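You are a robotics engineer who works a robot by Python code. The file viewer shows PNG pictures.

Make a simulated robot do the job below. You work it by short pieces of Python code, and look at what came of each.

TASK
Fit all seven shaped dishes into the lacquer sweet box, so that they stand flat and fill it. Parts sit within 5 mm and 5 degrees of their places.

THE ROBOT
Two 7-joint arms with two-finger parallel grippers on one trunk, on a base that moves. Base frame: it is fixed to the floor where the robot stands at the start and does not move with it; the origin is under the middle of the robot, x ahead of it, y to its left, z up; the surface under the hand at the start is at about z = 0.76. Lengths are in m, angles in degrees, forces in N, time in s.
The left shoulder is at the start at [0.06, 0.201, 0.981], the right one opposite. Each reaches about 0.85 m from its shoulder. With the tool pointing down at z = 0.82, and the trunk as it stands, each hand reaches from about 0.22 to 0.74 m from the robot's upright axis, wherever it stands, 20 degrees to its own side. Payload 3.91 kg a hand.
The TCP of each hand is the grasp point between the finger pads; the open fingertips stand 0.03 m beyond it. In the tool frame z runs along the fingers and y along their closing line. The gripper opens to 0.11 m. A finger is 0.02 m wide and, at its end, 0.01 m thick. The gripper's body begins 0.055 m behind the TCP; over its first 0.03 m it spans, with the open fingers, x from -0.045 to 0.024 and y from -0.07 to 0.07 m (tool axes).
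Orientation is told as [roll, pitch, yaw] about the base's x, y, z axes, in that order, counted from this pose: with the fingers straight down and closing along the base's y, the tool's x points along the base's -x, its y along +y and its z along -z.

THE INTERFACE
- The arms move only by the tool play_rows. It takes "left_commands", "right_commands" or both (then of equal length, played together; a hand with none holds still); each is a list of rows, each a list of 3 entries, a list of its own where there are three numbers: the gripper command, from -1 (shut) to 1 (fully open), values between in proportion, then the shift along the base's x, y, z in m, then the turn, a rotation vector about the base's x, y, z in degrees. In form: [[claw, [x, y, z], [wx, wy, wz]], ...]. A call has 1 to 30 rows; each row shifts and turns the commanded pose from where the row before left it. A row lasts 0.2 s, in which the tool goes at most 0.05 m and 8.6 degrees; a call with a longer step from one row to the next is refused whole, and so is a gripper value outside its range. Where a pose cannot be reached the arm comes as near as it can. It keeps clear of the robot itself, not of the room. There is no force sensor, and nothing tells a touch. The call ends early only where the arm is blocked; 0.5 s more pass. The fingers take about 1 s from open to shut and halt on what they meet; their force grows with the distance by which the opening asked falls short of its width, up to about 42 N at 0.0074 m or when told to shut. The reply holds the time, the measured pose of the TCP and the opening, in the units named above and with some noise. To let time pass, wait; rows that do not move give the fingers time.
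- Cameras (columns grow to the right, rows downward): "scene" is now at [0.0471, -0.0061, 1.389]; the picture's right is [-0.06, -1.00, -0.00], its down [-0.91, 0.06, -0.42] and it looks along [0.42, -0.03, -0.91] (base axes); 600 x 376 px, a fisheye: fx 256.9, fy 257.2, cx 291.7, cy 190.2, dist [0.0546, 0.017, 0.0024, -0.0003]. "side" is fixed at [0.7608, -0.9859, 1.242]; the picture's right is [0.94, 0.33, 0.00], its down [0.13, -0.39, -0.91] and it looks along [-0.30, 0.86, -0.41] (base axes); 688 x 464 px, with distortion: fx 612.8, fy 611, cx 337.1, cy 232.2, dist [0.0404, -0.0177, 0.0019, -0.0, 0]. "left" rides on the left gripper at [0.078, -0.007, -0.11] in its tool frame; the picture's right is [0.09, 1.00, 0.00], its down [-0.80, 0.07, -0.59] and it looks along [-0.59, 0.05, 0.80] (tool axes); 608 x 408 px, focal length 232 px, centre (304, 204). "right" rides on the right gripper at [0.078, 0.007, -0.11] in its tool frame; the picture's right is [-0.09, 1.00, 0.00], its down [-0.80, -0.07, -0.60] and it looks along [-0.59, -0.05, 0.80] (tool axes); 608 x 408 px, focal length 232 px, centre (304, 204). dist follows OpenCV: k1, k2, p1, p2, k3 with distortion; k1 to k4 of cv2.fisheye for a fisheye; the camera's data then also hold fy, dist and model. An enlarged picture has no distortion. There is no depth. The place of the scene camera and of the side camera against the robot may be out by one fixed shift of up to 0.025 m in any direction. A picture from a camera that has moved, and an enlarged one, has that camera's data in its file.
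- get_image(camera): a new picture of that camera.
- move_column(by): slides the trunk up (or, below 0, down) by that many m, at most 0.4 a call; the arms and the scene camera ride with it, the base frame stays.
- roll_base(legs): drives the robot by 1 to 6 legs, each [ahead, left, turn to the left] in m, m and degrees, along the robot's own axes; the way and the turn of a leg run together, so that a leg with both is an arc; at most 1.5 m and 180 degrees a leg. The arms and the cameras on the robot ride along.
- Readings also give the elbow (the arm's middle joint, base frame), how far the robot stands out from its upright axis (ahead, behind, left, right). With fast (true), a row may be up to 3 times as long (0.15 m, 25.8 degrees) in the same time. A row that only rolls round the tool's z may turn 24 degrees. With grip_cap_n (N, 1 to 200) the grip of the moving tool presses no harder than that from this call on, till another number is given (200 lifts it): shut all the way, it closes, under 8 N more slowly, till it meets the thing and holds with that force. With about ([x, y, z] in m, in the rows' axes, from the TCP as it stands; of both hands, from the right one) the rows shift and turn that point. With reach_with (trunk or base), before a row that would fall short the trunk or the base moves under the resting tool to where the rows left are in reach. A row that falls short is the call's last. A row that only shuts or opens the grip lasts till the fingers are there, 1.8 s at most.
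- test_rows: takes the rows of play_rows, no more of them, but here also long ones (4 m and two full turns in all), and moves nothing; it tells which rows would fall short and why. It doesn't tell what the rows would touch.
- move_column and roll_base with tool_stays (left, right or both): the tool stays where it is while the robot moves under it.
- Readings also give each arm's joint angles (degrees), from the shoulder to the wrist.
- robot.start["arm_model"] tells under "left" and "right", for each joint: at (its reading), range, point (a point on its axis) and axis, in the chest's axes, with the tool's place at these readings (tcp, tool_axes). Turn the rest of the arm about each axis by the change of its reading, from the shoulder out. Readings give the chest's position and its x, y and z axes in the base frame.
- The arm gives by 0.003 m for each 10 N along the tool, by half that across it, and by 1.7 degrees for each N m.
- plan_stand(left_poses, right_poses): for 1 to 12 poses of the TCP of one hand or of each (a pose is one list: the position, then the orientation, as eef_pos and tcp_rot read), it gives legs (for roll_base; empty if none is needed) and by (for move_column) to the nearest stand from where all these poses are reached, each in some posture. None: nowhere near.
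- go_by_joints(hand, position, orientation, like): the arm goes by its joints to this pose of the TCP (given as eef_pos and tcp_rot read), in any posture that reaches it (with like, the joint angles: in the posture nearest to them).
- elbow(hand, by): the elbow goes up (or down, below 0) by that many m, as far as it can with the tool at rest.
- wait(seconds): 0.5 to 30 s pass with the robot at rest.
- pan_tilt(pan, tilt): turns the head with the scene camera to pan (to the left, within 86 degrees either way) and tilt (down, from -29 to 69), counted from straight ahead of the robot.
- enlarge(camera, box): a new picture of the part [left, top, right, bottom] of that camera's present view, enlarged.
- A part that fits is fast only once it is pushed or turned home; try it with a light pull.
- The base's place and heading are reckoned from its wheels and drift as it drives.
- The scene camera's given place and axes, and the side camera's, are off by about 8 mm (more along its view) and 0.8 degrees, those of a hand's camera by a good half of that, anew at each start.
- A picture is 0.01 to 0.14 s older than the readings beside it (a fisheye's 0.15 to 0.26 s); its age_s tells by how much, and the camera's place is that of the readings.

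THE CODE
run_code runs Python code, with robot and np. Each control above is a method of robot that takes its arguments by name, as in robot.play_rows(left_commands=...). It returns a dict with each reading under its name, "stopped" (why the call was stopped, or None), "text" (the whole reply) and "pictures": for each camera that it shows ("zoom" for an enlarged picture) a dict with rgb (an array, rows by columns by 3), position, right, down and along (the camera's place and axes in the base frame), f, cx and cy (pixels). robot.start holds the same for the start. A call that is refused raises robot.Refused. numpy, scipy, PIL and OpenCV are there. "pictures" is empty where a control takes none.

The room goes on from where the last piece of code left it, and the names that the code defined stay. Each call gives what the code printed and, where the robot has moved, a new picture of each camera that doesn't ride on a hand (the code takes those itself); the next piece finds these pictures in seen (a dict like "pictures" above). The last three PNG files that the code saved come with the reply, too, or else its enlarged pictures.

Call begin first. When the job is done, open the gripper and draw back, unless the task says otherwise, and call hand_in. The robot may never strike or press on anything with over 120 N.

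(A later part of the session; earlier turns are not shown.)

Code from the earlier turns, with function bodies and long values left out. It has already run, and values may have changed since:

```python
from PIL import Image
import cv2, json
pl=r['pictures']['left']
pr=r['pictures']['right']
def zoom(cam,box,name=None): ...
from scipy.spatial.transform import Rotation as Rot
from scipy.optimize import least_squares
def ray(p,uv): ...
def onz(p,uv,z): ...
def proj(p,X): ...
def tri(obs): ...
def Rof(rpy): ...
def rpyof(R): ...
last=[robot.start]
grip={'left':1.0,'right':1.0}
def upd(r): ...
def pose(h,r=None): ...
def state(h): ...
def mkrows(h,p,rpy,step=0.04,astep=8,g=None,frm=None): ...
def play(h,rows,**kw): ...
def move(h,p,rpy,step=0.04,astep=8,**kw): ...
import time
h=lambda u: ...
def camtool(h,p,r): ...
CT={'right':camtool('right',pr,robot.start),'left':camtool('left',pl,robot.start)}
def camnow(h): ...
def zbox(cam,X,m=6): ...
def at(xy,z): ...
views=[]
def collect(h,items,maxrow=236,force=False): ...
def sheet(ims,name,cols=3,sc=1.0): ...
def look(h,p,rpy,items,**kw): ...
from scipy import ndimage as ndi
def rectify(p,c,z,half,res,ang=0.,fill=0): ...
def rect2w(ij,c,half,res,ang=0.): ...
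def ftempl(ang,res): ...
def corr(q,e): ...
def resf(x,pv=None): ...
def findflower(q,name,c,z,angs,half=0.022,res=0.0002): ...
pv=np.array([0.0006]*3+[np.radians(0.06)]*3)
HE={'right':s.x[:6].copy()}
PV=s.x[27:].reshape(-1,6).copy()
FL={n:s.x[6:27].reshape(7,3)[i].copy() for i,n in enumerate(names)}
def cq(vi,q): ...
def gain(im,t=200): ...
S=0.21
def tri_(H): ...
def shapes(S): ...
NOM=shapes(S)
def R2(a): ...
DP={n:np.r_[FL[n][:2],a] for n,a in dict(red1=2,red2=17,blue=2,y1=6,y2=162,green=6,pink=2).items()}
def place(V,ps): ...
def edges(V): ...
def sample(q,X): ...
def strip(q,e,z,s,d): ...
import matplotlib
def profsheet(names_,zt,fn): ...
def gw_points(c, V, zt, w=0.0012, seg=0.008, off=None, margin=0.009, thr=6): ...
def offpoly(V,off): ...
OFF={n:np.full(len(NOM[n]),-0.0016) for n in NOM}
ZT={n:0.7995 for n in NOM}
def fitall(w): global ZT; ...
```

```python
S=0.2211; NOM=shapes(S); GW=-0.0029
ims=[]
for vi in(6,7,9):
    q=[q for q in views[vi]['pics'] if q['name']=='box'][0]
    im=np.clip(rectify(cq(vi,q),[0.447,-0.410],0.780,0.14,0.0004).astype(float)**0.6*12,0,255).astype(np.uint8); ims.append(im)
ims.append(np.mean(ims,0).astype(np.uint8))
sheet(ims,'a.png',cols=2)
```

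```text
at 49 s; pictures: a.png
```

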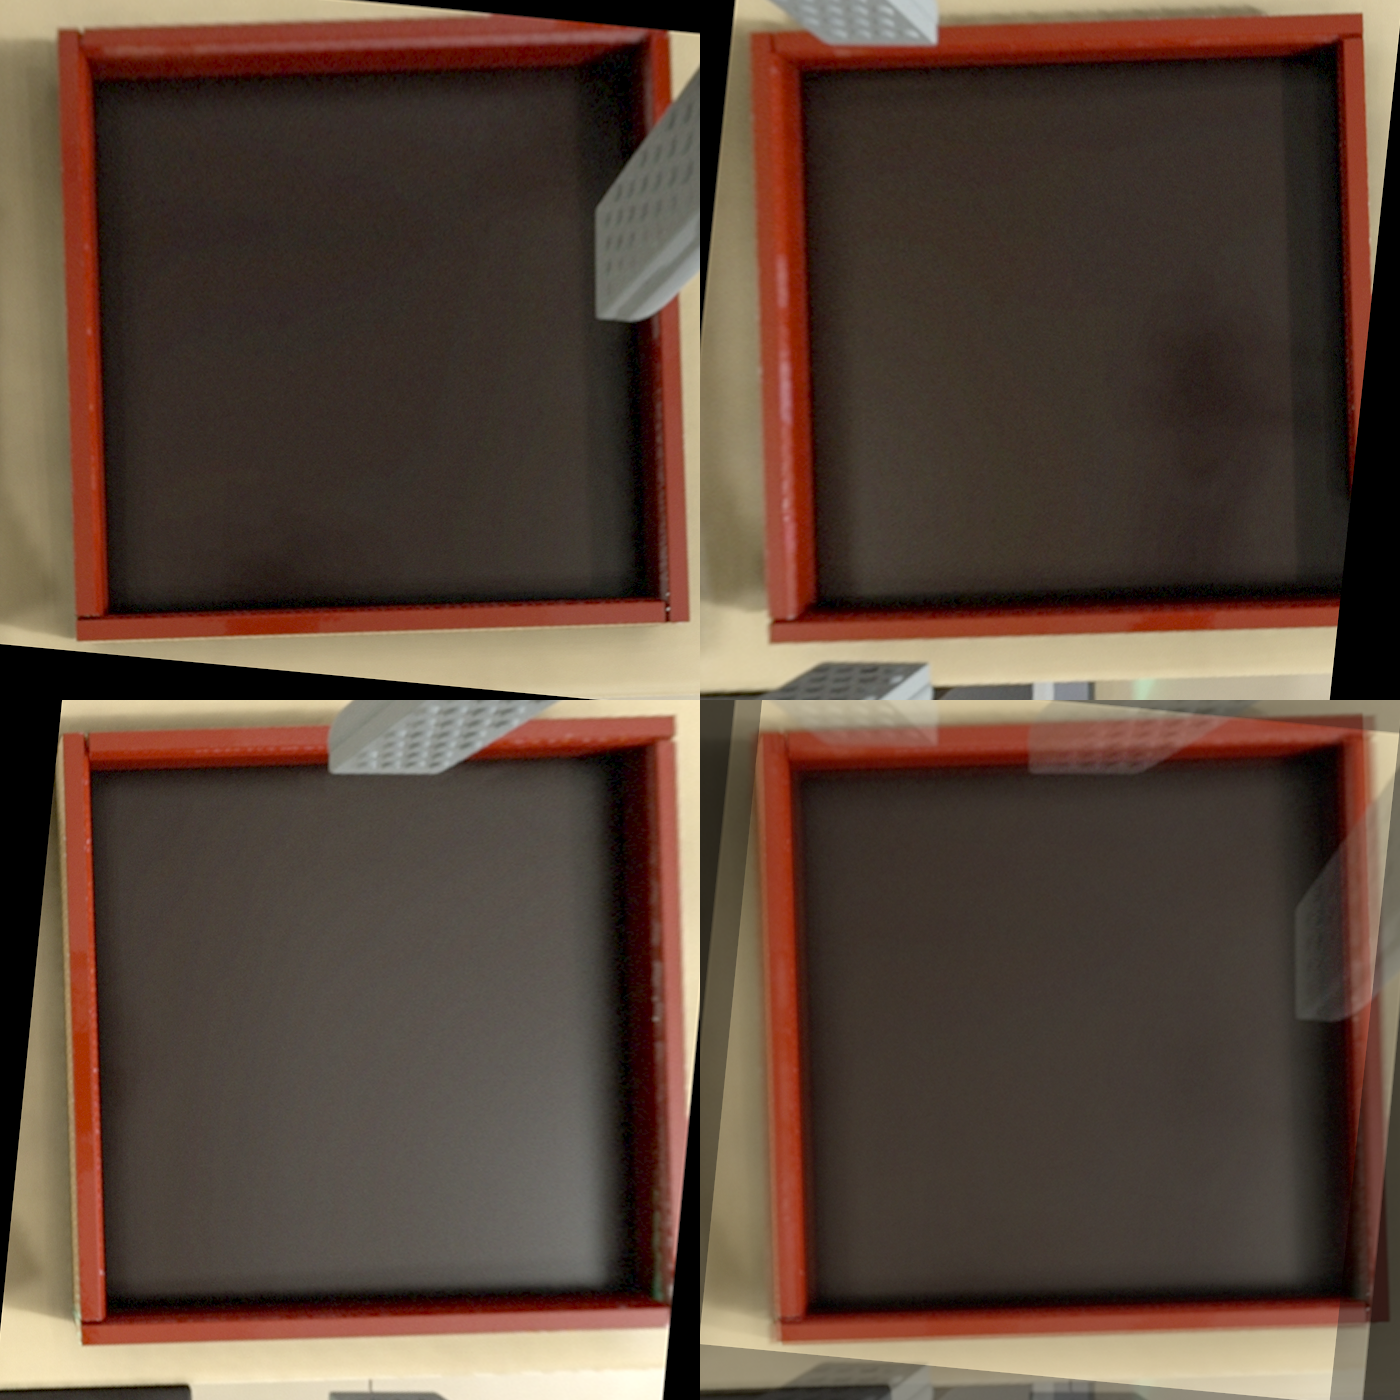

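```python
BP=np.array([0.4485,-0.4105,1.8]); BO=0.243; BZ=0.786
def sq(a): return np.array([(1,1),(-1,1),(-1,-1),(1,-1)])*a/2
def box_points(c,V,zt,w=0.003,seg=0.012,margin=0.006):
    out=[]; d=np.arange(-w-0.002,w+0.002,0.00005)
    for ei,e in enumerate(edges(V)):
        n=int((e[3]-2*margin)/seg); bs=np.linspace(margin,e[3]-margin,n+1)
        for k in range(n):
            ss=np.linspace(bs[k],bs[k+1],16); st=strip(c,e,zt,ss,d)
            if np.isnan(st).any(): continue
            pr_=st.mean(0); f=pr_[:,1]-0.3*pr_[:,0]
            g=ndi.gaussian_filter1d(f,6,order=1)*20
            m=np.abs(d)<=w; i=np.argmax(np.where(m,g,-1e9))
            if not(m[i-1] and m[i+1]) or g[i]<8: continue
            inn=pr_[max(i-25,0)]; out_=pr_[min(i+25,len(d)-1)]
            if inn[1]/(inn[0]+1)>0.45 or not(0.6<out_[1]/(out_[0]+1)<0.95) or out_[2]/(out_[0]+1)>0.8: continue
            dd=d[i]+0.00005*0.5*(g[i-1]-g[i+1])/(g[i-1]-2*g[i]+g[i+1])
            X=np.r_[e[0]+e[1]*ss.mean()+e[2]*dd,zt]; out.append((ei,proj(c,X)[0],g[i]))
    return out
for it_ in range(2):
    ob=[]
    for k,vi in enumerate((6,7,9)):
        for q in views[vi]['pics']:
            if q['name'][:2] not in('bc','bo'): continue
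            pts=box_points(cq(vi,q),place(sq(BO),BP),BZ,w=[0.003,0.0012][it_])
            if pts: ob.append((k,q,np.array([p[0] for p in pts]),np.array([p[1] for p in pts])))
    def f(x):
        E=edges(place(sq(x[3]),np.r_[x[:2],x[2]*1000])); r=[]
        for k,q,ei,uv in ob:
            P=onz(corr(q,HE['right']+x[5+6*k:11+6*k]),uv,x[4])[:,:2]; r+=[((P[j]-E[i][0])@E[i][2])/0.0003 for j,i in enumerate(ei)]
        return np.r_[r,(x[5:].reshape(3,6)/pv).ravel()]
    s=least_squares(f,np.r_[BP[:2],BP[2]/1000,BO,BZ,np.zeros(18)],loss='soft_l1',x_scale=0.001)
    BP=np.r_[s.x[:2],s.x[2]*1000]; BO=s.x[3]; BZ=s.x[4]; PV[[6,7,9]]=s.x[5:].reshape(3,6)
    print(len(s.fun),np.median(np.abs(s.fun))*0.3,BP,BO,BZ); print(PV[[6,7,9]]*1000)
cols=[]; d=np.arange(-0.026,0.004,0.0001)
for ei,e in enumerate(edges(place(sq(BO),BP))):
    rows=[]
    for vi in(6,7,9):
        for q in views[vi]['pics']:
            if q['name'][:2]!='bc': continue
            c=cq(vi,q)
            for ss in(np.linspace(0.014,0.04,50),e[3]-np.linspace(0.014,0.04,50)):
                st=strip(c,e,BZ,ss,d)
                if np.isnan(st).mean()>0.2: continue
                st=np.clip(np.nan_to_num(st)**0.6*14,0,255).astype(np.uint8).copy()
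                w=c['position']-np.r_[e[0]-e[2]*0.01,BZ]; tilt=np.degrees(np.arctan2(w[:2]@e[2],w[2]))
                for k in range(0,300,10): st[:4+4*(k%50==10),k]=(255,255,0) if k!=260 else (0,255,0)
                cv2.putText(st,'e%d v%d %d'%(ei,vi,tilt),(0,45),0,0.4,(0,255,255)); rows.append(st); rows.append(np.zeros((2,300,3),np.uint8))
    cols.append(np.concatenate(rows,0))
sheet(cols,'a.png',cols=4)
```

```text
20 2.542982066879597e-23 [  0.4197  -0.3635 -88.2   ] 0.2132129609108566 0.7889035752353124
[[ 0. -0.  0. -0.  0. -0.]
 [ 0.  0.  0.  0. -0. -0.]
 [-0. -0. -0.  0. -0.  0.]]
18 0.0 [  0.4197  -0.3635 -88.2   ] 0.2132129609108566 0.7889035752353124
[[0. 0. 0. 0. 0. 0.]
 [0. 0. 0. 0. 0. 0.]
 [0. 0. 0. 0. 0. 0.]]
at 49 s; pictures: a.png
```

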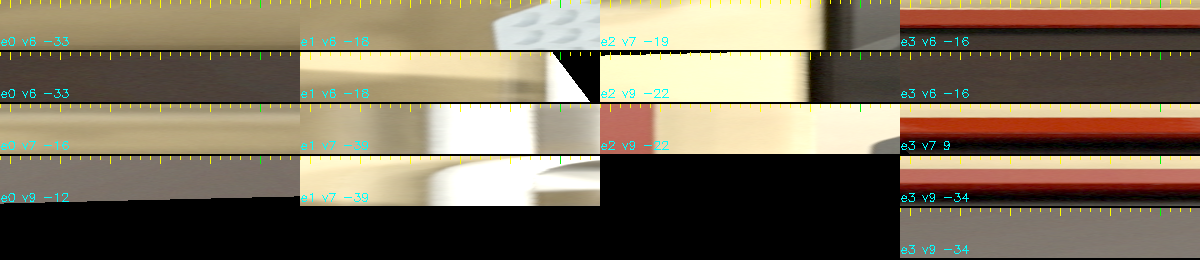

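```python
BP=np.array([0.4545,-0.4195,1.8]); BO=0.240; BZ=0.786; PV[[6,7,9]]=0
def fitbox(ws):
  global BP,BO,BZ
  for w in ws:
    ob=[]
    for k,vi in enumerate((6,7,9)):
        for q in views[vi]['pics']:
            if q['name'][:2] not in('bc','bo'): continue
            pts=box_points(cq(vi,q),place(sq(BO),BP),BZ,w=w)
            if pts: ob.append((k,q,np.array([p[0] for p in pts]),np.array([p[1] for p in pts])))
    def f(x):
        E=edges(place(sq(x[3]),np.r_[x[:2],x[2]*1000])); r=[]
        for k,q,ei,uv in ob:
            P=onz(corr(q,HE['right']+x[5+6*k:11+6*k]),uv,x[4])[:,:2]; r+=[((P[j]-E[i][0])@E[i][2])/0.0003 for j,i in enumerate(ei)]
        return np.r_[r,(x[5:].reshape(3,6)/pv).ravel()]
    s=least_squares(f,np.r_[BP[:2],BP[2]/1000,BO,BZ,np.zeros(18)],loss='soft_l1',x_scale=0.001)
    BP=np.r_[s.x[:2],s.x[2]*1000]; BO=s.x[3]; BZ=s.x[4]; PV[[6,7,9]]=s.x[5:].reshape(3,6)
    print(len(s.fun),np.median(np.abs(s.fun))*0.3,BP,BO,BZ); print(PV[[6,7,9]]*1000)
fitbox([0.004,0.0012])
cols=[]; d=np.arange(-0.026,0.004,0.0001)
for ei,e in enumerate(edges(place(sq(BO),BP))):
    rows=[]
    for vi in(6,7,9):
        for q in views[vi]['pics']:
            if q['name'][:2]!='bc': continue
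            c=cq(vi,q)
            for ss in(np.linspace(0.014,0.04,50),e[3]-np.linspace(0.014,0.04,50)):
                st=strip(c,e,BZ,ss,d)
                if np.isnan(st).mean()>0.2: continue
                st=np.clip(np.nan_to_num(st)**0.6*14,0,255).astype(np.uint8).copy()
                w=c['position']-np.r_[e[0]-e[2]*0.01,BZ]; tilt=np.degrees(np.arctan2(w[:2]@e[2],w[2]))
                for k in range(0,300,10): st[:4+4*(k%50==10),k]=(255,255,0) if k!=260 else (0,255,0)
                cv2.putText(st,'e%d v%d %d'%(ei,vi,tilt),(0,45),0,0.4,(0,255,255)); rows.append(st); rows.append(np.zeros((2,300,3),np.uint8))
    cols.append(np.concatenate(rows,0))
sheet(cols,'a.png',cols=4)
```

```text
283 0.07300316833928813 [ 0.4547 -0.418   1.7917] 0.24082081007122116 0.7855220039029123
[[ 0.0091  0.0158  0.5508 -0.3468 -0.5337  0.9627]
 [ 0.3018  0.0082 -0.204  -0.0217  0.4091 -0.1013]
 [ 0.0174  0.0178 -0.1915  0.8741  0.1974 -0.9006]]
293 0.07209633859983763 [ 0.4547 -0.4181  1.7892] 0.24084731154558303 0.7854975953308527
[[ 0.0057 -0.0079  0.5309 -0.3993 -0.5825  0.9481]
 [ 0.2718  0.0168 -0.1864  0.068   0.5125 -0.0956]
 [ 0.0192  0.0364 -0.1965  0.8927  0.1642 -0.8517]]
at 49 s; pictures: a.png
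```

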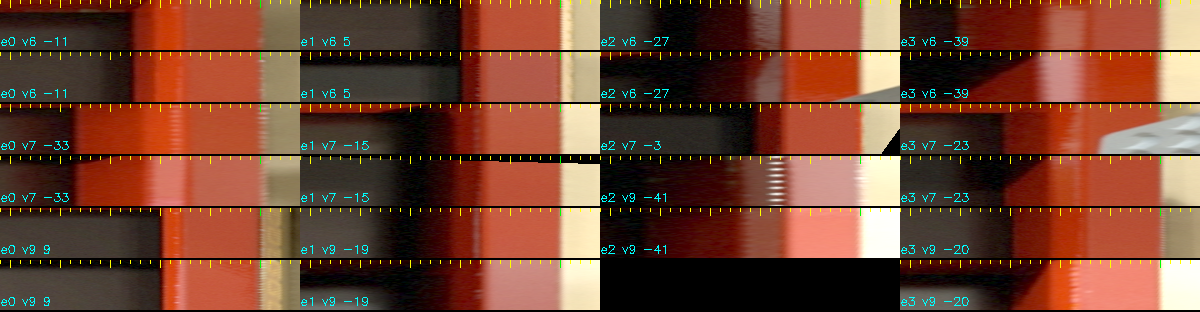

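```python
def gcmd(w): return float(np.clip(-1+2*w/0.11,-1,1))
def setgrip(h,w,n=2,**kw):
    g=-1.0 if w<=0 else gcmd(w)
    play(h,[[g,[0,0,0],[0,0,0]]]*n,**kw); upd(robot.wait(seconds=0.6)); return last[0][h+'_width']
print(setgrip('right',0.025))
# mean camera mount in the tool frame
ts=[];Ms=[]
for v in views:
    if v['pics']:
        t,M=camtool('right',v['pics'][0],v['read']); ts.append(t); Ms.append(M)
print(np.mean(ts,0),np.std(ts,0))
Mm=Rot.from_matrix(np.array(Ms)).mean(); print((Rot.from_matrix(np.array(Ms))*Mm.inv()).as_rotvec(degrees=True).std(0))
CT['right']=(np.mean(ts,0),Mm.as_matrix())
def toolcam(q,h='right'):
    t,M=CT[h]; o=dict(q); o['position']=t; o['right'],o['down'],o['along']=M.T; return corr(o,HE[h])
q=zoom('right',[230,130,400,244]); c=toolcam(q); im=cv2.resize(gain(q['rgb']),None,fx=2,fy=2,interpolation=cv2.INTER_CUBIC); w=last[0]['right_width']
for sy in(-1,1):
    Pn=np.array([(0.01,sy*w/2,-0.02),(0.01,sy*w/2,0.03),(-0.01,sy*w/2,0.03),(-0.01,sy*w/2,-0.02)])
    cv2.polylines(im,[np.round(proj(c,Pn)*2*16).astype(np.int32)],False,(255,0,0),1,cv2.LINE_AA,4)
    Pn=np.array([(0.01,sy*w/2,0.03),(0.01,sy*(w/2+0.01),0.03)]); cv2.polylines(im,[np.round(proj(c,Pn)*2*16).astype(np.int32)],False,(0,255,0),1,cv2.LINE_AA,4)
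Image.fromarray(im).save('a.png')
print(robot.plan_stand(right_poses=[[0.752,-0.055,0.80,0,0,-28.5],[0.752,-0.055,0.88,0,0,-28.5]])['text'])
print(robot.plan_stand(left_poses=[[0.731,0.014,0.80,0,0,61.5],[0.731,0.014,0.88,0,0,61.5]])['text'])
sc=zoom('scene',[200,170,420,320],'b.png'); sd=zoom('side',[0,120,330,464],'c.png')
```

```text
0.0251
[ 0.078   0.0061 -0.11  ] [0.0006 0.0014 0.0005]
[0.085  0.0649 0.0759]
legs: [[0.225, 0.0, 0.0]]
by: 0.1
legs: [[0.225, 0.0, 0.0]]
by: 0.1
at 51 s; pictures: scene, side, a.png, b.png, c.png
```

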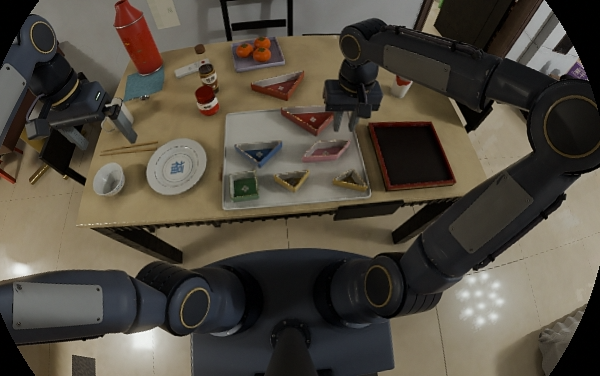

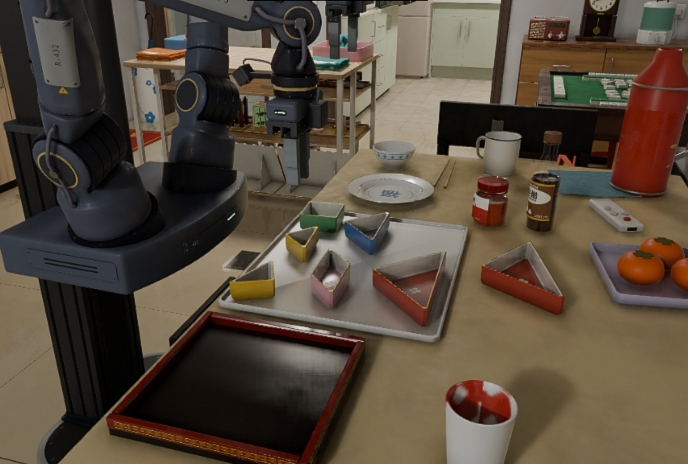

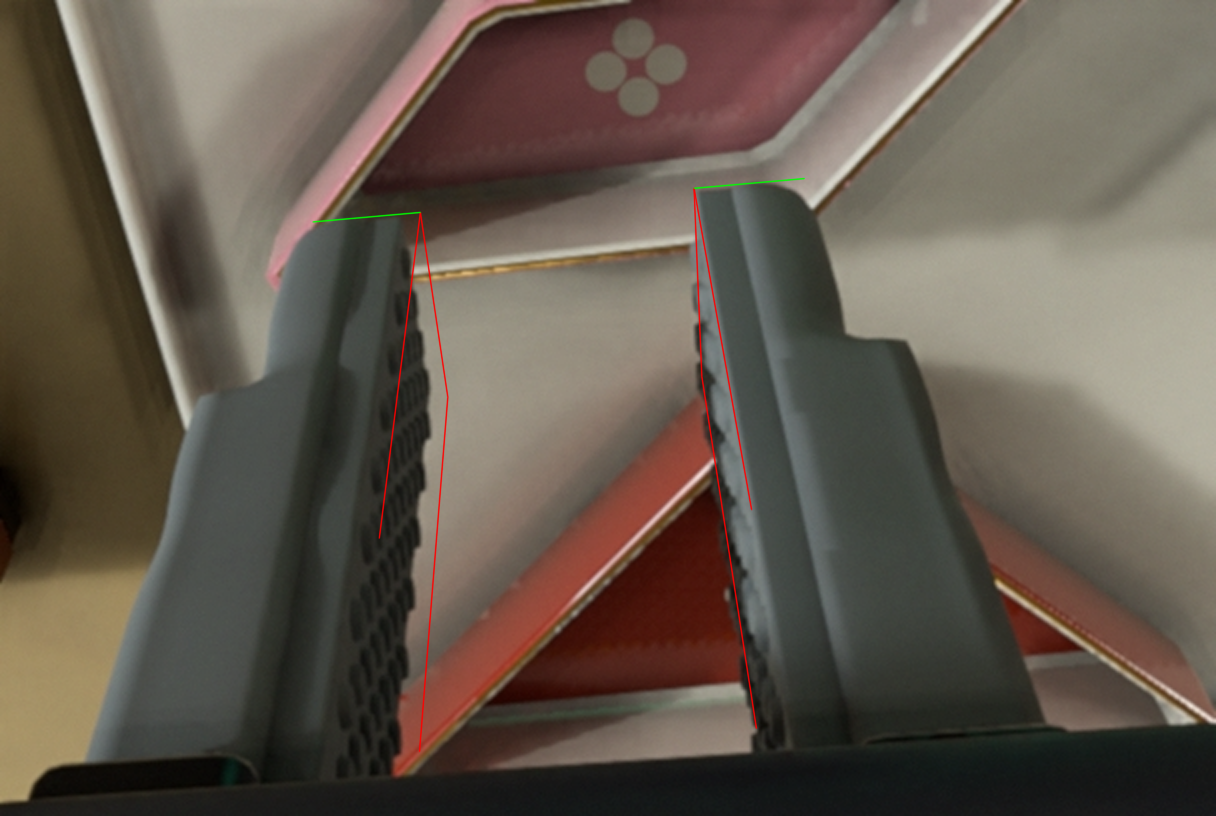

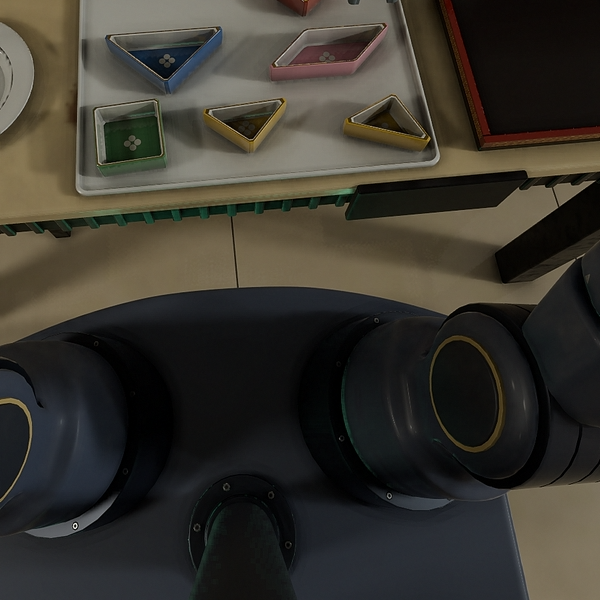

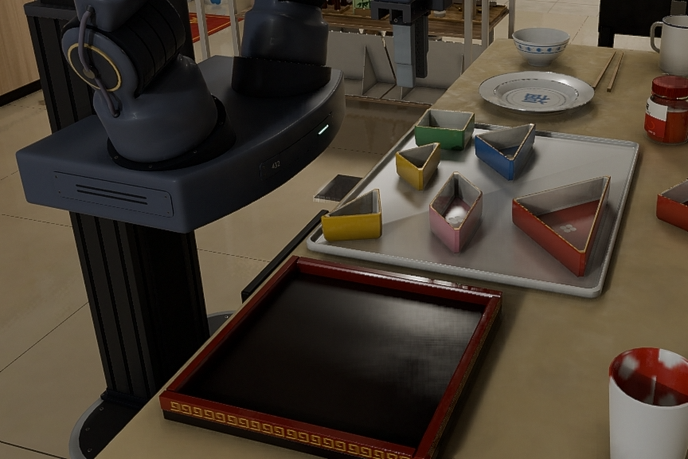

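```python
CT['right']=(np.array([0.078,0.007,-0.11]),CT['right'][1])
for dx in(0,0.04,0.06,0.08,0.10):
    rows=mkrows('right',[0.752-dx,-0.057,0.87],[0,0,-28.5],step=1,astep=90)+[[grip['right'],[0,0,-0.07],[0,0,0]]]
    print(dx,robot.test_rows(right_commands=rows)['text'])
for zz in(0.80,0.83): print('chest front',onz(sc,[[250,287]],zz))
print('bar',onz(sc,[[348,219],[527,178],[357,186]],0.75),'edge',onz(sc,[[200,205]],0.76))
print(tri([(sc,[357,186]),(sd,[322,211])]),tri([(sc,[525,171]),(sd,[243,290])]))
print(tri([(pr,h([965,83])),(pl,h([474,38]))]),tri([(pr,h([697,110])),(pl,h([167,18]))]),tri([(pr,h([712,130])),(pl,h([180,39]))]))
print('base front',onz(pl,[h([650,35])],0.25),onz(pl,[h([650,35])],0.1))
```

```text
0 right hand would fall short: row 1, 2 (row 1: joint 4 at its end (1 is at the shoulder); short by 0.071 m and 6.0 degrees; no clear posture reaches the last pose from here; it does with the base 0.2 m ahead and 0.0 to the left; with reach_with the robot looks for a place from which the rows are in reach)
0.04 right hand would fall short: row 1, 2 (row 1: joint 4 at its end (1 is at the shoulder); short by 0.028 m and 2.0 degrees; no clear posture reaches the last pose from here; it does with the base 0.1 m ahead and 0.0 to the left; it does with the tool turned by [9.0, -29.0, 0.0] degrees about the base axes; with reach_with the robot looks for a place from which the rows are in reach)
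0.06 right hand would fall short: row 1 (row 1: joint 4 at its end (1 is at the shoulder); short by 0.007 m and 1.0 degrees; another posture of the arm reaches the last pose; with reach_with the robot looks for a place from which the rows are in reach)
0.08 every row is in reach
0.1 every row is in reach
chest front [[ 0.1707 -0.018   0.8   ]]
chest front [[ 0.1644 -0.0173  0.83  ]]
bar [[ 0.2479 -0.1306  0.75  ]
 [ 0.2827 -0.3374  0.75  ]
 [ 0.2854 -0.1458  0.75  ]] edge [[0.2707 0.0291 0.76  ]]
(array([ 0.2839, -0.1531,  0.7359]), [0.007843138679094131, 0.007843138679094032]) (array([ 0.2907, -0.3481,  0.7372]), [0.006838051112814431, 0.00683805111281441])
(array([ 0.2886, -0.1375,  0.7314]), [0.0025661274500540223, 0.002566127450054182]) (array([ 0.2921, -0.3584,  0.7412]), [0.007426031470051965, 0.007426031470052083]) (array([ 0.3051, -0.3471,  0.7513]), [0.006012973122507284, 0.006012973122507234])
base front [[0.2545 0.0292 0.25  ]] [[0.2474 0.0395 0.1   ]]
at 51 s; pictures: scene, side
```

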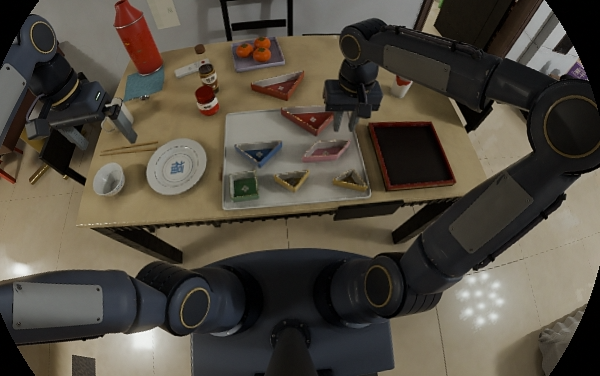

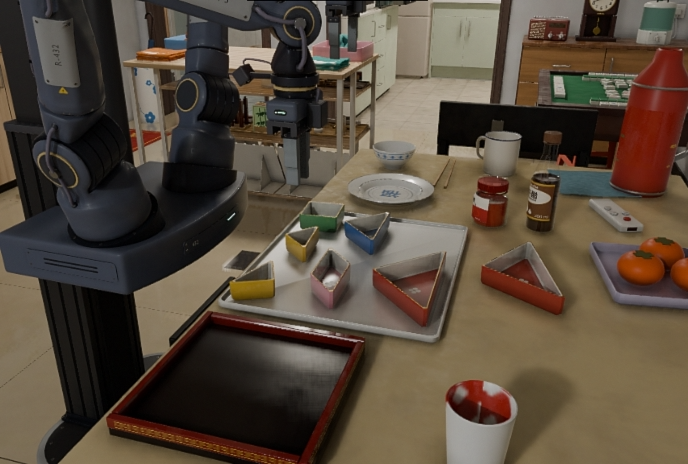

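```python
H='right'; DH=0.034; ZFLOOR=0.7725; OUT=-0.00075
def mk(R,t): T=np.eye(4); T[:3,:3]=R; T[:3,3]=t; return T
def T2(x,y,a,z): return mk(Rot.from_euler('z',a,degrees=True).as_matrix(),[x,y,z])
def dT(e): return mk(Rot.from_rotvec(e[3:6]).as_matrix(),e[:3])
inv=np.linalg.inv
def ap(T,X): return np.atleast_2d(X)@T[:3,:3].T+T[:3,3]
def six(T): return np.r_[T[:3,3],Rot.from_matrix(T[:3,:3]).as_euler('xyz',degrees=True)]
def camT(q):
    M=np.stack([q['right'],q['down'],q['along']],1); U,_,Vt=np.linalg.svd(M); return mk(U@Vt,q['position'])
def withT(q,T):
    o=dict(q); o['position']=T[:3,3]; o['right'],o['down'],o['along']=T[:3,:3].T; return o
TCn=mk(CT[H][1],CT[H][0]); TC=TCn@dT(HE[H])
def tool_rep(q): return camT(q)@inv(TCn)
# map: object frames at rim height
MAP={n:T2(*DP[n],0.7940 if n=='red2' else 0.7988) for n in NOM}
MAP['box']=T2(*BP,BZ)
MB=np.eye(4)   # base -> map
GWP={n:offpoly(NOM[n],GW) for n in NOM}; OUTP={n:offpoly(NOM[n],OUT) for n in NOM}
def prism(n):
    V=[]
    P=OUTP[n]
    for i in range(len(P)):
        a,b,c=P[i-1],P[i],P[(i+1)%len(P)]; u=(a-b)/np.linalg.norm(a-b); w=(c-b)/np.linalg.norm(c-b)
        k=0.0055 if u@w>0.5 else 0.0025
        V+=[b+u*k,b+w*k]
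    return np.array(V)
CH={n:prism(n) for n in NOM}
def solid(n): return np.r_[at(CH[n],0),at(CH[n],-DH)]
def fingers(w):
    o=[]
    for s_ in(-1,1):
        o.append(np.array([(x,s_*y,zz) for x in(-0.0115,0.0115) for y,zz in((w/2-0.0015,0.031),(w/2+0.012,0.031),(w/2+0.016,0.013),(w/2+0.021,-0.055),(w/2-0.0015,-0.055))]))
    o.append(np.array([(x,y,zz) for x in(-0.05,0.027) for y in(-0.072,0.072) for zz in(-0.053,-0.06)]))
    return o
def hulls(cam,sols):
    o=[]
    for X in sols:
        dd=(X-cam['position'])@cam['along']
        if dd.min()<0.002: continue
        o.append(cv2.convexHull(proj(cam,X).astype(np.float32)))
    return o
def tiles(n=3,rows=(0,236),cols=(0,608)):
    w=608/n; hh=w*408/608; pics=[]
    nx=int(np.ceil((cols[1]-cols[0])/w-0.05)); ny=int(np.ceil((rows[1]-rows[0])/hh-0.05))
    for y0 in np.linspace(rows[0],max(rows[0],rows[1]-hh),ny):
        for x0 in np.linspace(cols[0],max(cols[0],cols[1]-w),nx):
            pics.append(zoom(H,[int(x0),int(y0),min(608,int(x0+w)),int(y0+hh)]))
    return pics
def measure(pics,Tco,name,occ,w):
    # Tco: camera pose in object frame; occ: solids in the object frame
    E=[];D=[];UV=[]
    for k,q in enumerate(pics):
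        c=withT(q,Tco); V=sq(BO) if name=='box' else GWP[name]
        if name=='box': pts=box_points(c,V,0,w=w,seg=0.008)
        else: pts=gw_points(c,V,0,w=w,seg=0.005,margin=0.008)
        hs=hulls(c,occ)
        for ei,uv,g in pts:
            if any(cv2.pointPolygonTest(hh,(float(uv[0]),float(uv[1])),True)>-q['f']*0.012 for hh in hs): continue
            if (ap(inv(Tco),onz(c,uv,0))[0,2])<0.03: continue
            E.append(ei); D.append([(uv[0]-q['cx'])/q['f'],(uv[1]-q['cy'])/q['f'],1]); UV.append((k,*uv))
    return np.array(E,int),np.array(D).reshape(-1,3),np.array(UV)
LINES={n:(np.array([e[2] for e in edges(V)]),np.array([e[2]@e[0] for e in edges(V)])) for n,V in list(GWP.items())+[('box',sq(BO))]}
def eres(Tco,name,E,D):
    d=D@Tco[:3,:3].T; P=Tco[:2,3]+d[:,:2]*(-Tco[2,3]/d[:,2:]); N,c=LINES[name]
    return (P*N[E]).sum(1)-c[E]
def fit_held(pics,name,TH,ws=(0.003,0.0012,0.0006),verbose=True,sig=(0.005,3)):
    wd=last[0][H+'_width']; T0=TH.copy()
    for w in ws:
        E,D,UV=measure(pics,inv(TH)@TC,name,[ap(inv(TH),f) for f in fingers(wd)],w)
        pri=np.r_[[sig[0]]*3,[np.radians(sig[1])]*3]
        s=least_squares(lambda e:np.r_[eres(inv(T0@dT(e))@TC,name,E,D)/0.0001,e/pri],np.zeros(6),loss='cauchy' if w<0.002 else 'soft_l1',x_scale=pri,f_scale=1.5) if False else None
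        e0=np.r_[(inv(T0)@TH)[:3,3],Rot.from_matrix((inv(T0)@TH)[:3,:3]).as_rotvec()]
        s=least_squares(lambda e:np.r_[eres(inv(T0@dT(e))@TC,name,E,D)/0.0001,e/pri],e0,loss='cauchy' if w<0.002 else 'soft_l1',x_scale=pri,f_scale=1.5)
        TH=T0@dT(s.x)
    sd=np.sqrt(np.diag(np.linalg.inv(s.jac.T@s.jac)))
    if verbose: print('held',name,'pts',np.bincount(E,minlength=len(NOM[name])),'mad %.3f'%(np.median(np.abs(s.fun[:-6]))*0.1),'sd',(sd*np.r_[[1000]*3,[57.3]*3]).round(2))
    return TH
def fit_world(pics,objs,held=None,TH=None,ws=(0.003,0.0012,0.0006),sig=(0.002,0.15),osig=None,update=True,verbose=True,T0=None):
    # objs: names in MAP; osig: name -> (m,deg) prior for a change of its place
    osig=osig or {}; wd=last[0][H+'_width']
    T0=MB@tool_rep(pics[0]) if T0 is None else T0
    fr=[n for n in objs if n in osig]; x=np.zeros(6+3*len(fr))
    pri=np.r_[[sig[0]]*3,[np.radians(sig[1])]*2,np.radians(sig[2] if len(sig)>2 else sig[1])]
    for n in fr: pri=np.r_[pri,osig[n][0],osig[n][0],np.radians(osig[n][1])]
    def unpack(x):
        Tw=T0@dT(x[:6]); O={n:MAP[n] for n in objs}
        for i,n in enumerate(fr): O[n]=MAP[n]@dT(np.r_[x[6+3*i:8+3*i],0,0,0,x[8+3*i]])
        return Tw,O
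    for w in ws:
        Tw,O=unpack(x); occ=[ap(Tw,f) for f in fingers(wd)]
        if held: occ.append(ap(Tw@TH,solid(held)))
        M={}
        for n in objs:
            oc=occ+([ap(O[m],solid(m)) for m in objs if m!='box'] if n=='box' else [])
            M[n]=measure(pics,inv(O[n])@Tw@TC,n,[ap(inv(O[n]),o) for o in oc],w)
        def f(x):
            Tw,O=unpack(x)
            return np.concatenate([eres(inv(O[n])@Tw@TC,n,M[n][0],M[n][1])/(0.00015 if n=='box' else 0.0001) for n in objs]+[x/pri])
        s=least_squares(f,x,loss='cauchy' if w<0.002 else 'soft_l1',x_scale=pri,f_scale=1.5); x=s.x
    Tw,O=unpack(x); sd=np.sqrt(np.diag(np.linalg.inv(s.jac.T@s.jac)))
    if verbose:
        print('world',{n:list(map(int,np.bincount(M[n][0],minlength=3))) for n in objs},'mad %.3f'%(np.median(np.abs(s.fun[:-len(x)]))*0.1))
        print('  tool corr',(x[:6]*np.r_[[1000]*3,[57.3]*3]).round(2),'sd',(sd[:6]*np.r_[[1000]*3,[57.3]*3]).round(2))
        for i,n in enumerate(fr): print('  ',n,'moved',(x[6+3*i:9+3*i]*[1000,1000,57.3]).round(2),'sd',(sd[6+3*i:9+3*i]*[1000,1000,57.3]).round(2))
    if update:
        for n in fr: MAP[n]=O[n]
    return Tw
def mosaic(pics,sc=2.4,rows=250):
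    o=np.zeros((int(rows*sc),int(608*sc),3),np.uint8); f=232.3*sc
    for q in pics:
        k=f/q['f']; A=np.array([[k,0,304*sc-k*q['cx']+0.5*k-0.5],[0,k,204*sc-k*q['cy']+0.5*k-0.5]])
        cv2.warpAffine(q['rgb'],A,(o.shape[1],o.shape[0]),dst=o,flags=cv2.INTER_LINEAR,borderMode=cv2.BORDER_TRANSPARENT)
    return dict(rgb=o,f=f,cx=304*sc,cy=204*sc)
def overlay(pics,Tw,objs,fn,held=None,TH=None,sc=2.4):
    m=mosaic(pics,sc); c=withT(m,Tw@TC); im=np.clip((m['rgb']/255.)**0.75*300,0,255).astype(np.uint8)
    def dots(T,V,z,col):
        for a,t,n,L in edges(V):
            X=ap(T,at(a+np.linspace(0,L,max(2,int(L/0.004)))[:,None]*t,z)); X=X[(X-c['position'])@c['along']>0.02]
            if len(X):
                for uv in proj(c,X)-0.5: cv2.circle(im,tuple(int(u) for u in np.round(np.clip(uv,-1e4,1e4)*16)),14,col,-1,cv2.LINE_AA,4)
    for n in objs:
        if n=='box': dots(MAP[n],sq(BO),0,(0,255,255))
        else: dots(MAP[n],GWP[n],0,(0,255,255))
    if held: dots(Tw@TH,GWP[held],0,(0,255,0))
    Image.fromarray(im).save(fn)
t0=time.time(); pics=tiles(2.5); print(len(pics),time.time()-t0)
Tw=fit_world(pics,['box','pink','y1','y2','blue','red1','green']); print(time.time()-t0)
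overlay(pics,Tw,list(MAP),'a.png')
```

```text
6 7.718950986862183
world {'box': [0, 14, 22, 37], 'pink': [22, 38, 12, 7], 'y1': [10, 20, 39], 'y2': [17, 15, 19], 'blue': [32, 0, 2], 'red1': [0, 1, 0], 'green': [8, 0, 8, 12]} mad 0.086
  tool corr [ 0.75 -0.88 -0.36 -0.16 -0.17  0.02] sd [0.08 0.06 0.04 0.01 0.02 0.01]
11.802761793136597
at 51 s; pictures: a.png
```

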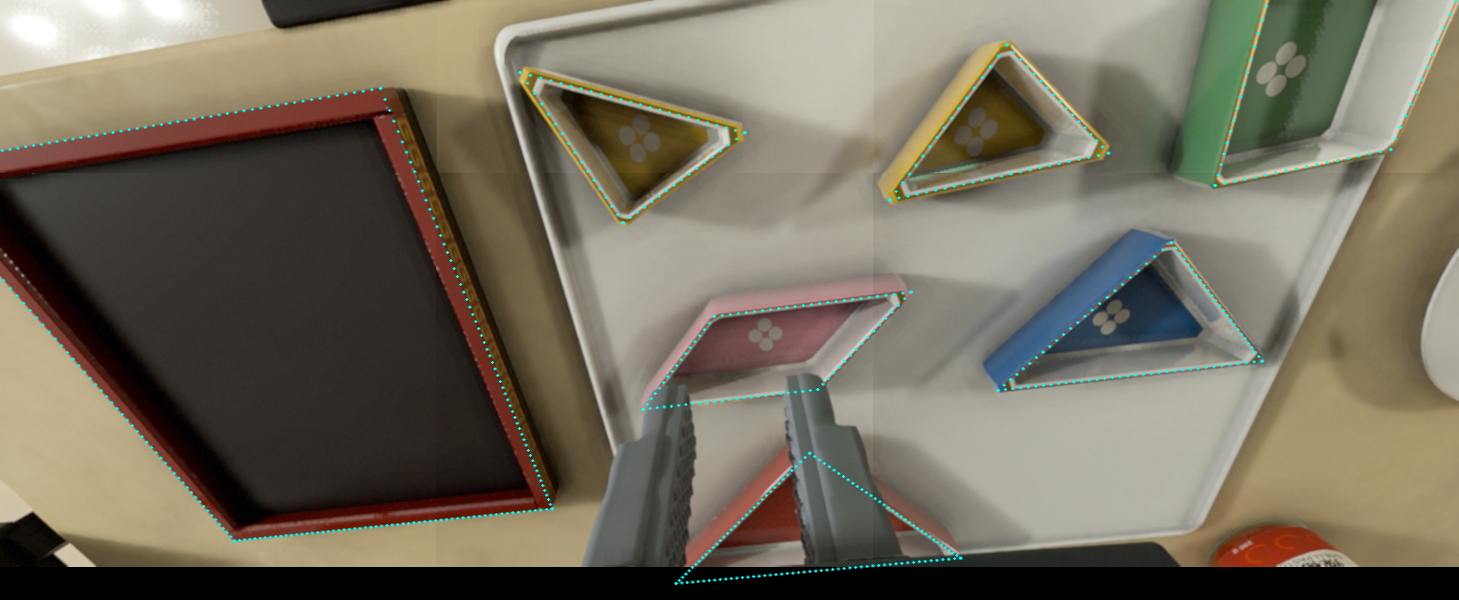

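```python
r=upd(robot.move_column(by=0.08)); print(r['stopped'],r['chest position'])
r=upd(robot.roll_base(legs=[[0.10,0,0]])); print(r['text'])
```

```text
None [0.0009, 0.0001, 1.0594]
t: 54.5
left_eef_pos: [0.4294, 0.3322, 1.1806]
left_tcp_rot: [0.0, 0.1, -0.2]
left_width: 0.1101
left_joint angles: [-19.1, -7.4, -18.5, 93.9, -22.5, 93.2, -0.4]
left_elbow: [0.1154, 0.333, 1.3722]
right_eef_pos: [0.5142, -0.1507, 1.0596]
right_tcp_rot: [0.0, -0.2, -0.1]
right_width: 0.0251
right_joint angles: [1.3, 18.4, 24.5, 101.1, -27.5, 72.2, 33.4]
right_elbow: [0.2592, -0.3175, 1.3622]
trunk travel left (down, up): [-0.504, 0.086]
robot x, y, heading: [0.0985, 0.0005, -0.2]
stands out: [0.468, 0.287, 0.403, 0.387]
chest position: [0.0985, 0.0, 1.0596]
chest axes: [[1.0, -0.0015, -0.001], [0.0015, 1.0, -0.0003], [0.001, 0.0003, 1.0]]
head pan, tilt: [-3.7, 65.1]
at 54 s; pictures: scene, side
```

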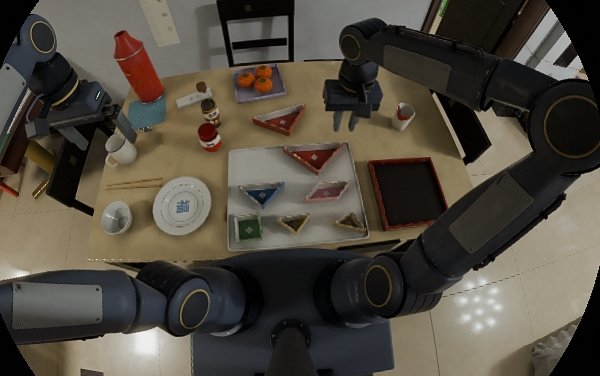

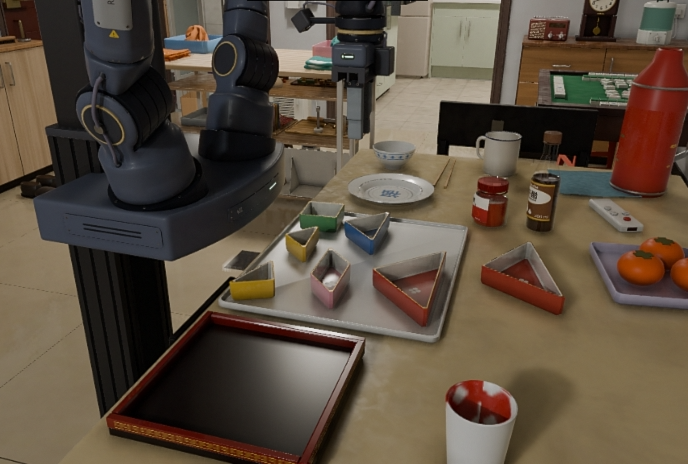

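```python
def graspT(n,ei,sgn,depth,ds=0.):
    a,t,nn,L=edges(NOM[n])[ei]; p=nn*(nn@a-0.00245)+t*ds
    y=np.r_[sgn*nn,0]; zt=np.array([0,0,-1.]); return mk(np.stack([np.cross(y,zt),y,zt],1),np.r_[p,0.03-depth])
def up(T,dz): T=T.copy(); T[2,3]+=dz; return T
def show(T): return np.r_[T[:3,3],rpyof(T[:3,:3])].round(4)
def goT(Tm,step=0.03,astep=8,settle=0.5):
    Tb=inv(MB)@Tm; r=move(H,Tb[:3,3],rpyof(Tb[:3,:3]),step,astep); st=r['stopped']; upd(robot.wait(seconds=settle)); state(H); return st
def rel(Tfrom,Tto,step=0.01,astep=3,settle=0.6,about=None):
    Rm=MB[:3,:3].T; d=Rm@(Tto[:3,3]-Tfrom[:3,3]); w=Rm@Rot.from_matrix(Tto[:3,:3]@Tfrom[:3,:3].T).as_rotvec(degrees=True)
    n=int(max(1,np.ceil(np.linalg.norm(d)/step),np.ceil(np.linalg.norm(w)/astep)))
    r=play(H,[[grip[H],list(d/n),list(w/n)]]*n); st=r['stopped']; upd(robot.wait(seconds=settle)); print('rel',(d*1000).round(2),w.round(2),st); return st
def setMB(Tw,pics):
    global MB
    D=Tw@inv(tool_rep(pics[0])); a=six(D)[5]; R=Rot.from_euler('z',a,degrees=True).as_matrix()
    p=tool_rep(pics[0])[:3,3]; t=Tw[:3,3]-R@p; t[2]=0; MB=mk(R,t); print('MB',six(MB))
move(H,[0.50,-0.10,0.98],[0,0,0]); upd(robot.wait(seconds=0.5))
pics=tiles(2.5); ob=['box','pink','y1','y2','blue','red1','green']
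Tw=fit_world(pics,ob,ws=(0.005,0.003,0.0012,0.0006),sig=(0.005,0.2,0.5)); setMB(Tw,pics)
overlay(pics,Tw,list(MAP),'a.png')
TG=graspT('red2',1,-1,0.022); print(show(MAP['red2']@TG))
```

```text
world {'box': [3, 0, 0, 28], 'pink': [15, 17, 36, 44], 'y1': [0, 0, 0], 'y2': [0, 0, 0], 'blue': [18, 31, 64], 'red1': [12, 8, 6], 'green': [0, 0, 0]} mad 0.038
  tool corr [-0.13  0.61  0.14 -0.02 -0.17 -0.04] sd [0.11 0.09 0.04 0.02 0.04 0.01]
MB [0.0001 0.0002 0.     0.     0.     0.0444]
[  0.7428  -0.0577   0.802    0.       0.     -28.5149]
at 56 s; pictures: scene, side, a.png
```

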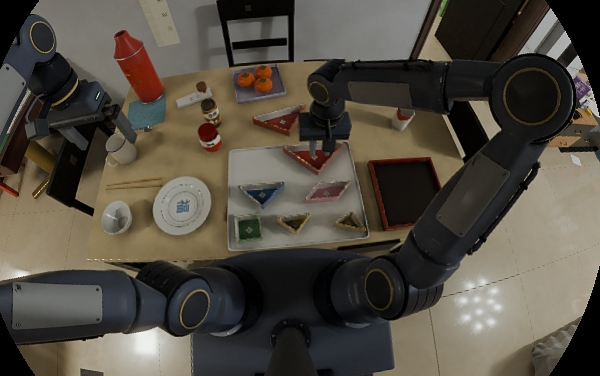

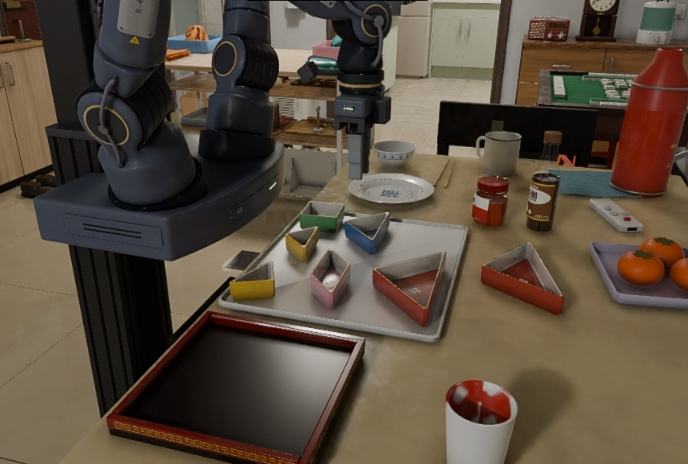

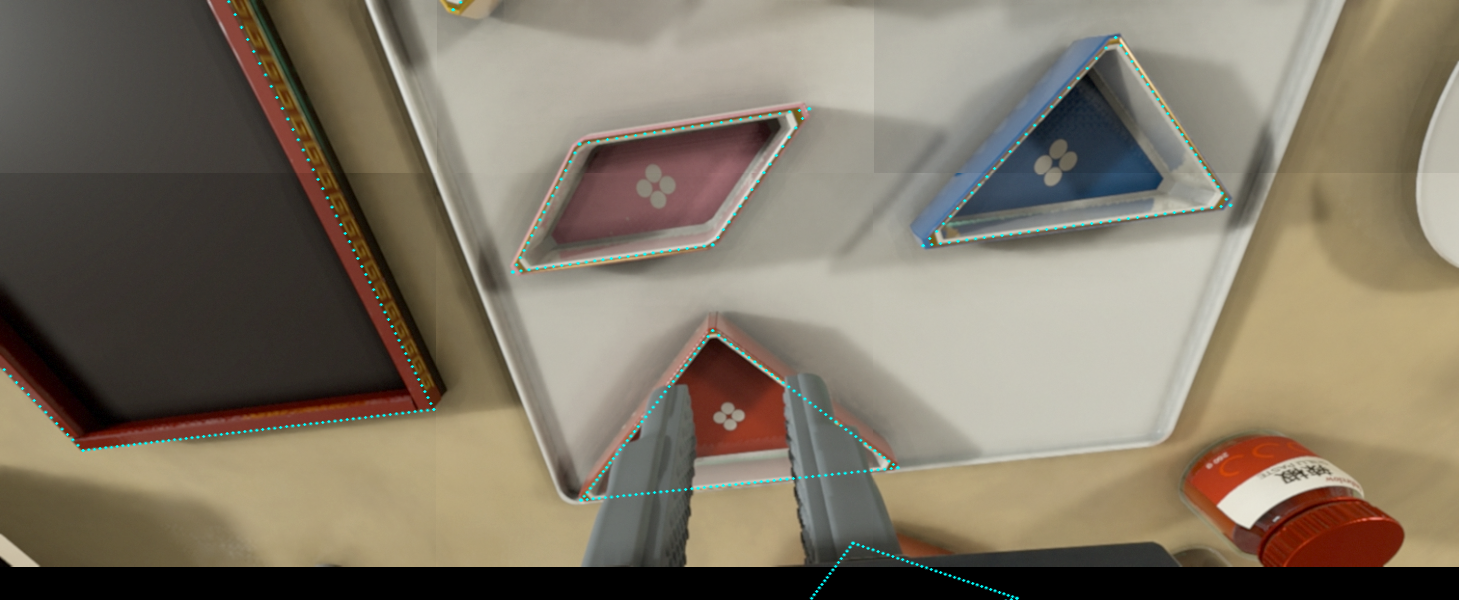

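```python
Tg=MAP['red2']@TG
goT(up(Tg,0.075)); goT(up(Tg,0.037),step=0.015)
pics=tiles(2.5)
Tw=fit_world(pics,['red2']); print(show(Tw),show(tool_rep(pics[0])),show(up(Tg,0.037)))
overlay(pics,Tw,['red2','red1'],'a.png')
```

```text
right t 58.8 pos [0.7409, -0.0592, 0.875] rot [-0.1, -0.1, -28.2] w 0.0251 q [-9.3, 71.5, 12.0, 45.2, -32.7, 71.9, 54.4] stopped None
right t 60.4 pos [0.7431, -0.0573, 0.8395] rot [0.1, 0.2, -28.7] w 0.0251 q [-8.5, 75.2, 11.3, 44.1, -32.7, 68.9, 54.6] stopped None
world {'red2': [45, 27, 46]} mad 0.011
  tool corr [-0.92  0.63  0.45 -0.04  0.1   0.02] sd [0.06 0.11 0.22 0.13 0.11 0.03]
[  0.7439  -0.0575   0.8392   0.0887   0.3381 -28.6254] [  0.7427  -0.0584   0.8397   0.0521   0.236  -28.6544] [  0.7428  -0.0577   0.839    0.       0.     -28.5149]
at 60 s; pictures: scene, side, a.png
```

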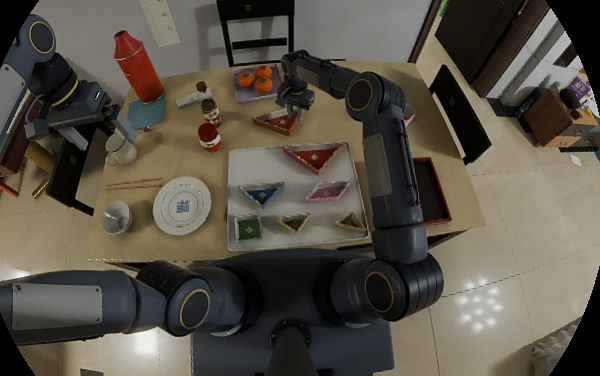

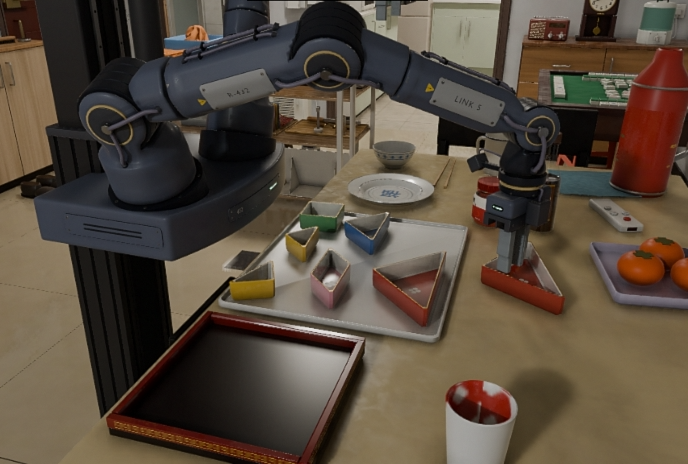

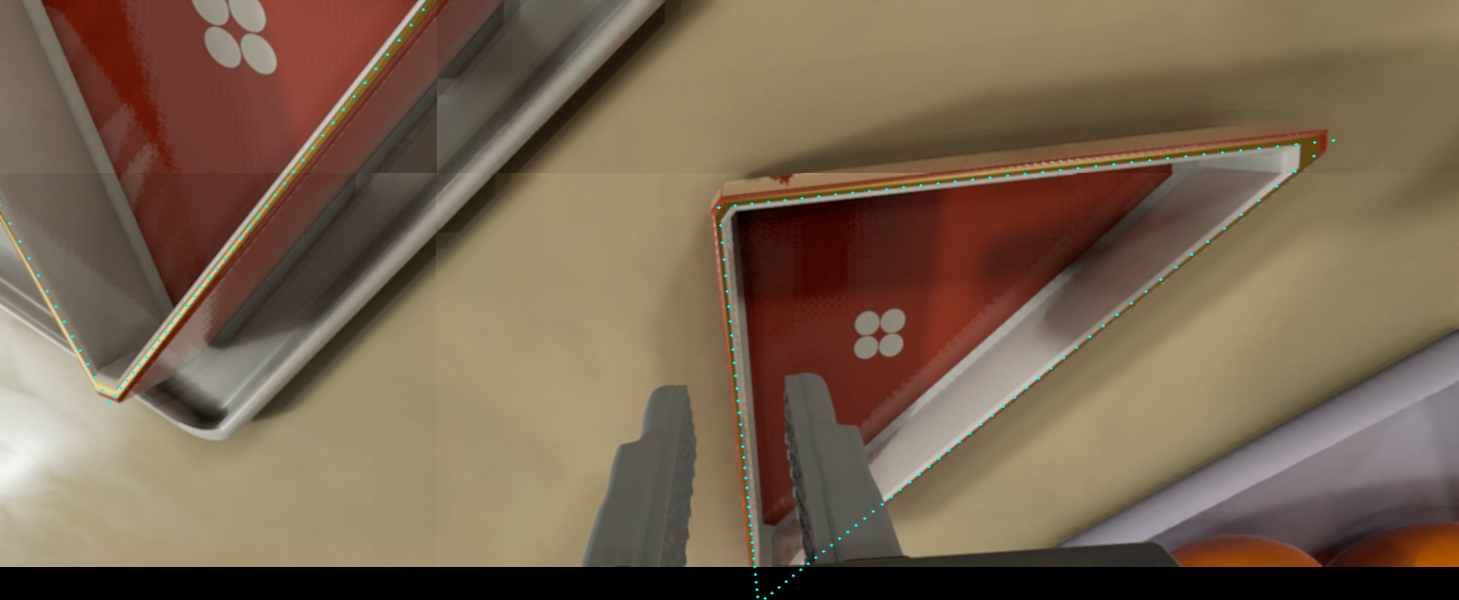

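```python
rel(Tw,Tg); state(H)
pics=tiles(2.5,cols=(240,608)); Tw=fit_world(pics,['red2']); print('tool in grasp frame',six(inv(Tg)@Tw)*[1000,1000,1000,1,1,1])
print(setgrip(H,0.010)); print(setgrip(H,0)); state(H)
pics=tiles(2.5,cols=(240,608)); TH=fit_held(pics,'red2',inv(Tw)@MAP['red2']); print('held vs plan',six(TG@TH)*[1000,1000,1000,1,1,1])
overlay(pics,Tw,[],'a.png','red2',TH)
```

```text
rel [ -1.17  -0.15 -37.22] [-0.24 -0.25  0.11] None
right t 62.1 pos [0.7431, -0.0579, 0.8046] rot [0.2, 0.2, -28.7] w 0.0251 q [-7.6, 78.7, 10.5, 43.4, -32.9, 65.9, 54.4] stopped None
world {'red2': [63, 18, 36]} mad 0.007
  tool corr [-0.43 -0.18  0.7  -0.    0.1  -0.05] sd [0.05 0.04 0.23 0.12 0.1  0.03]
tool in grasp frame [-0.8308  0.0636 -2.132  -0.0688  0.3625  0.1091]
0.0098
0.0031
right t 65.4 pos [0.7429, -0.0572, 0.8027] rot [0.2, -0.2, -28.6] w 0.0031 q [-7.7, 78.3, 10.3, 44.2, -33.1, 65.2, 54.7] stopped None
held red2 pts [0 8 0] mad 0.192 sd [5. 5. 5. 3. 3. 3.]
held vs plan [-0.6637  0.5541 -2.1972 -0.3054 -0.2071  0.1099]
at 65 s; pictures: scene, side, a.png
```

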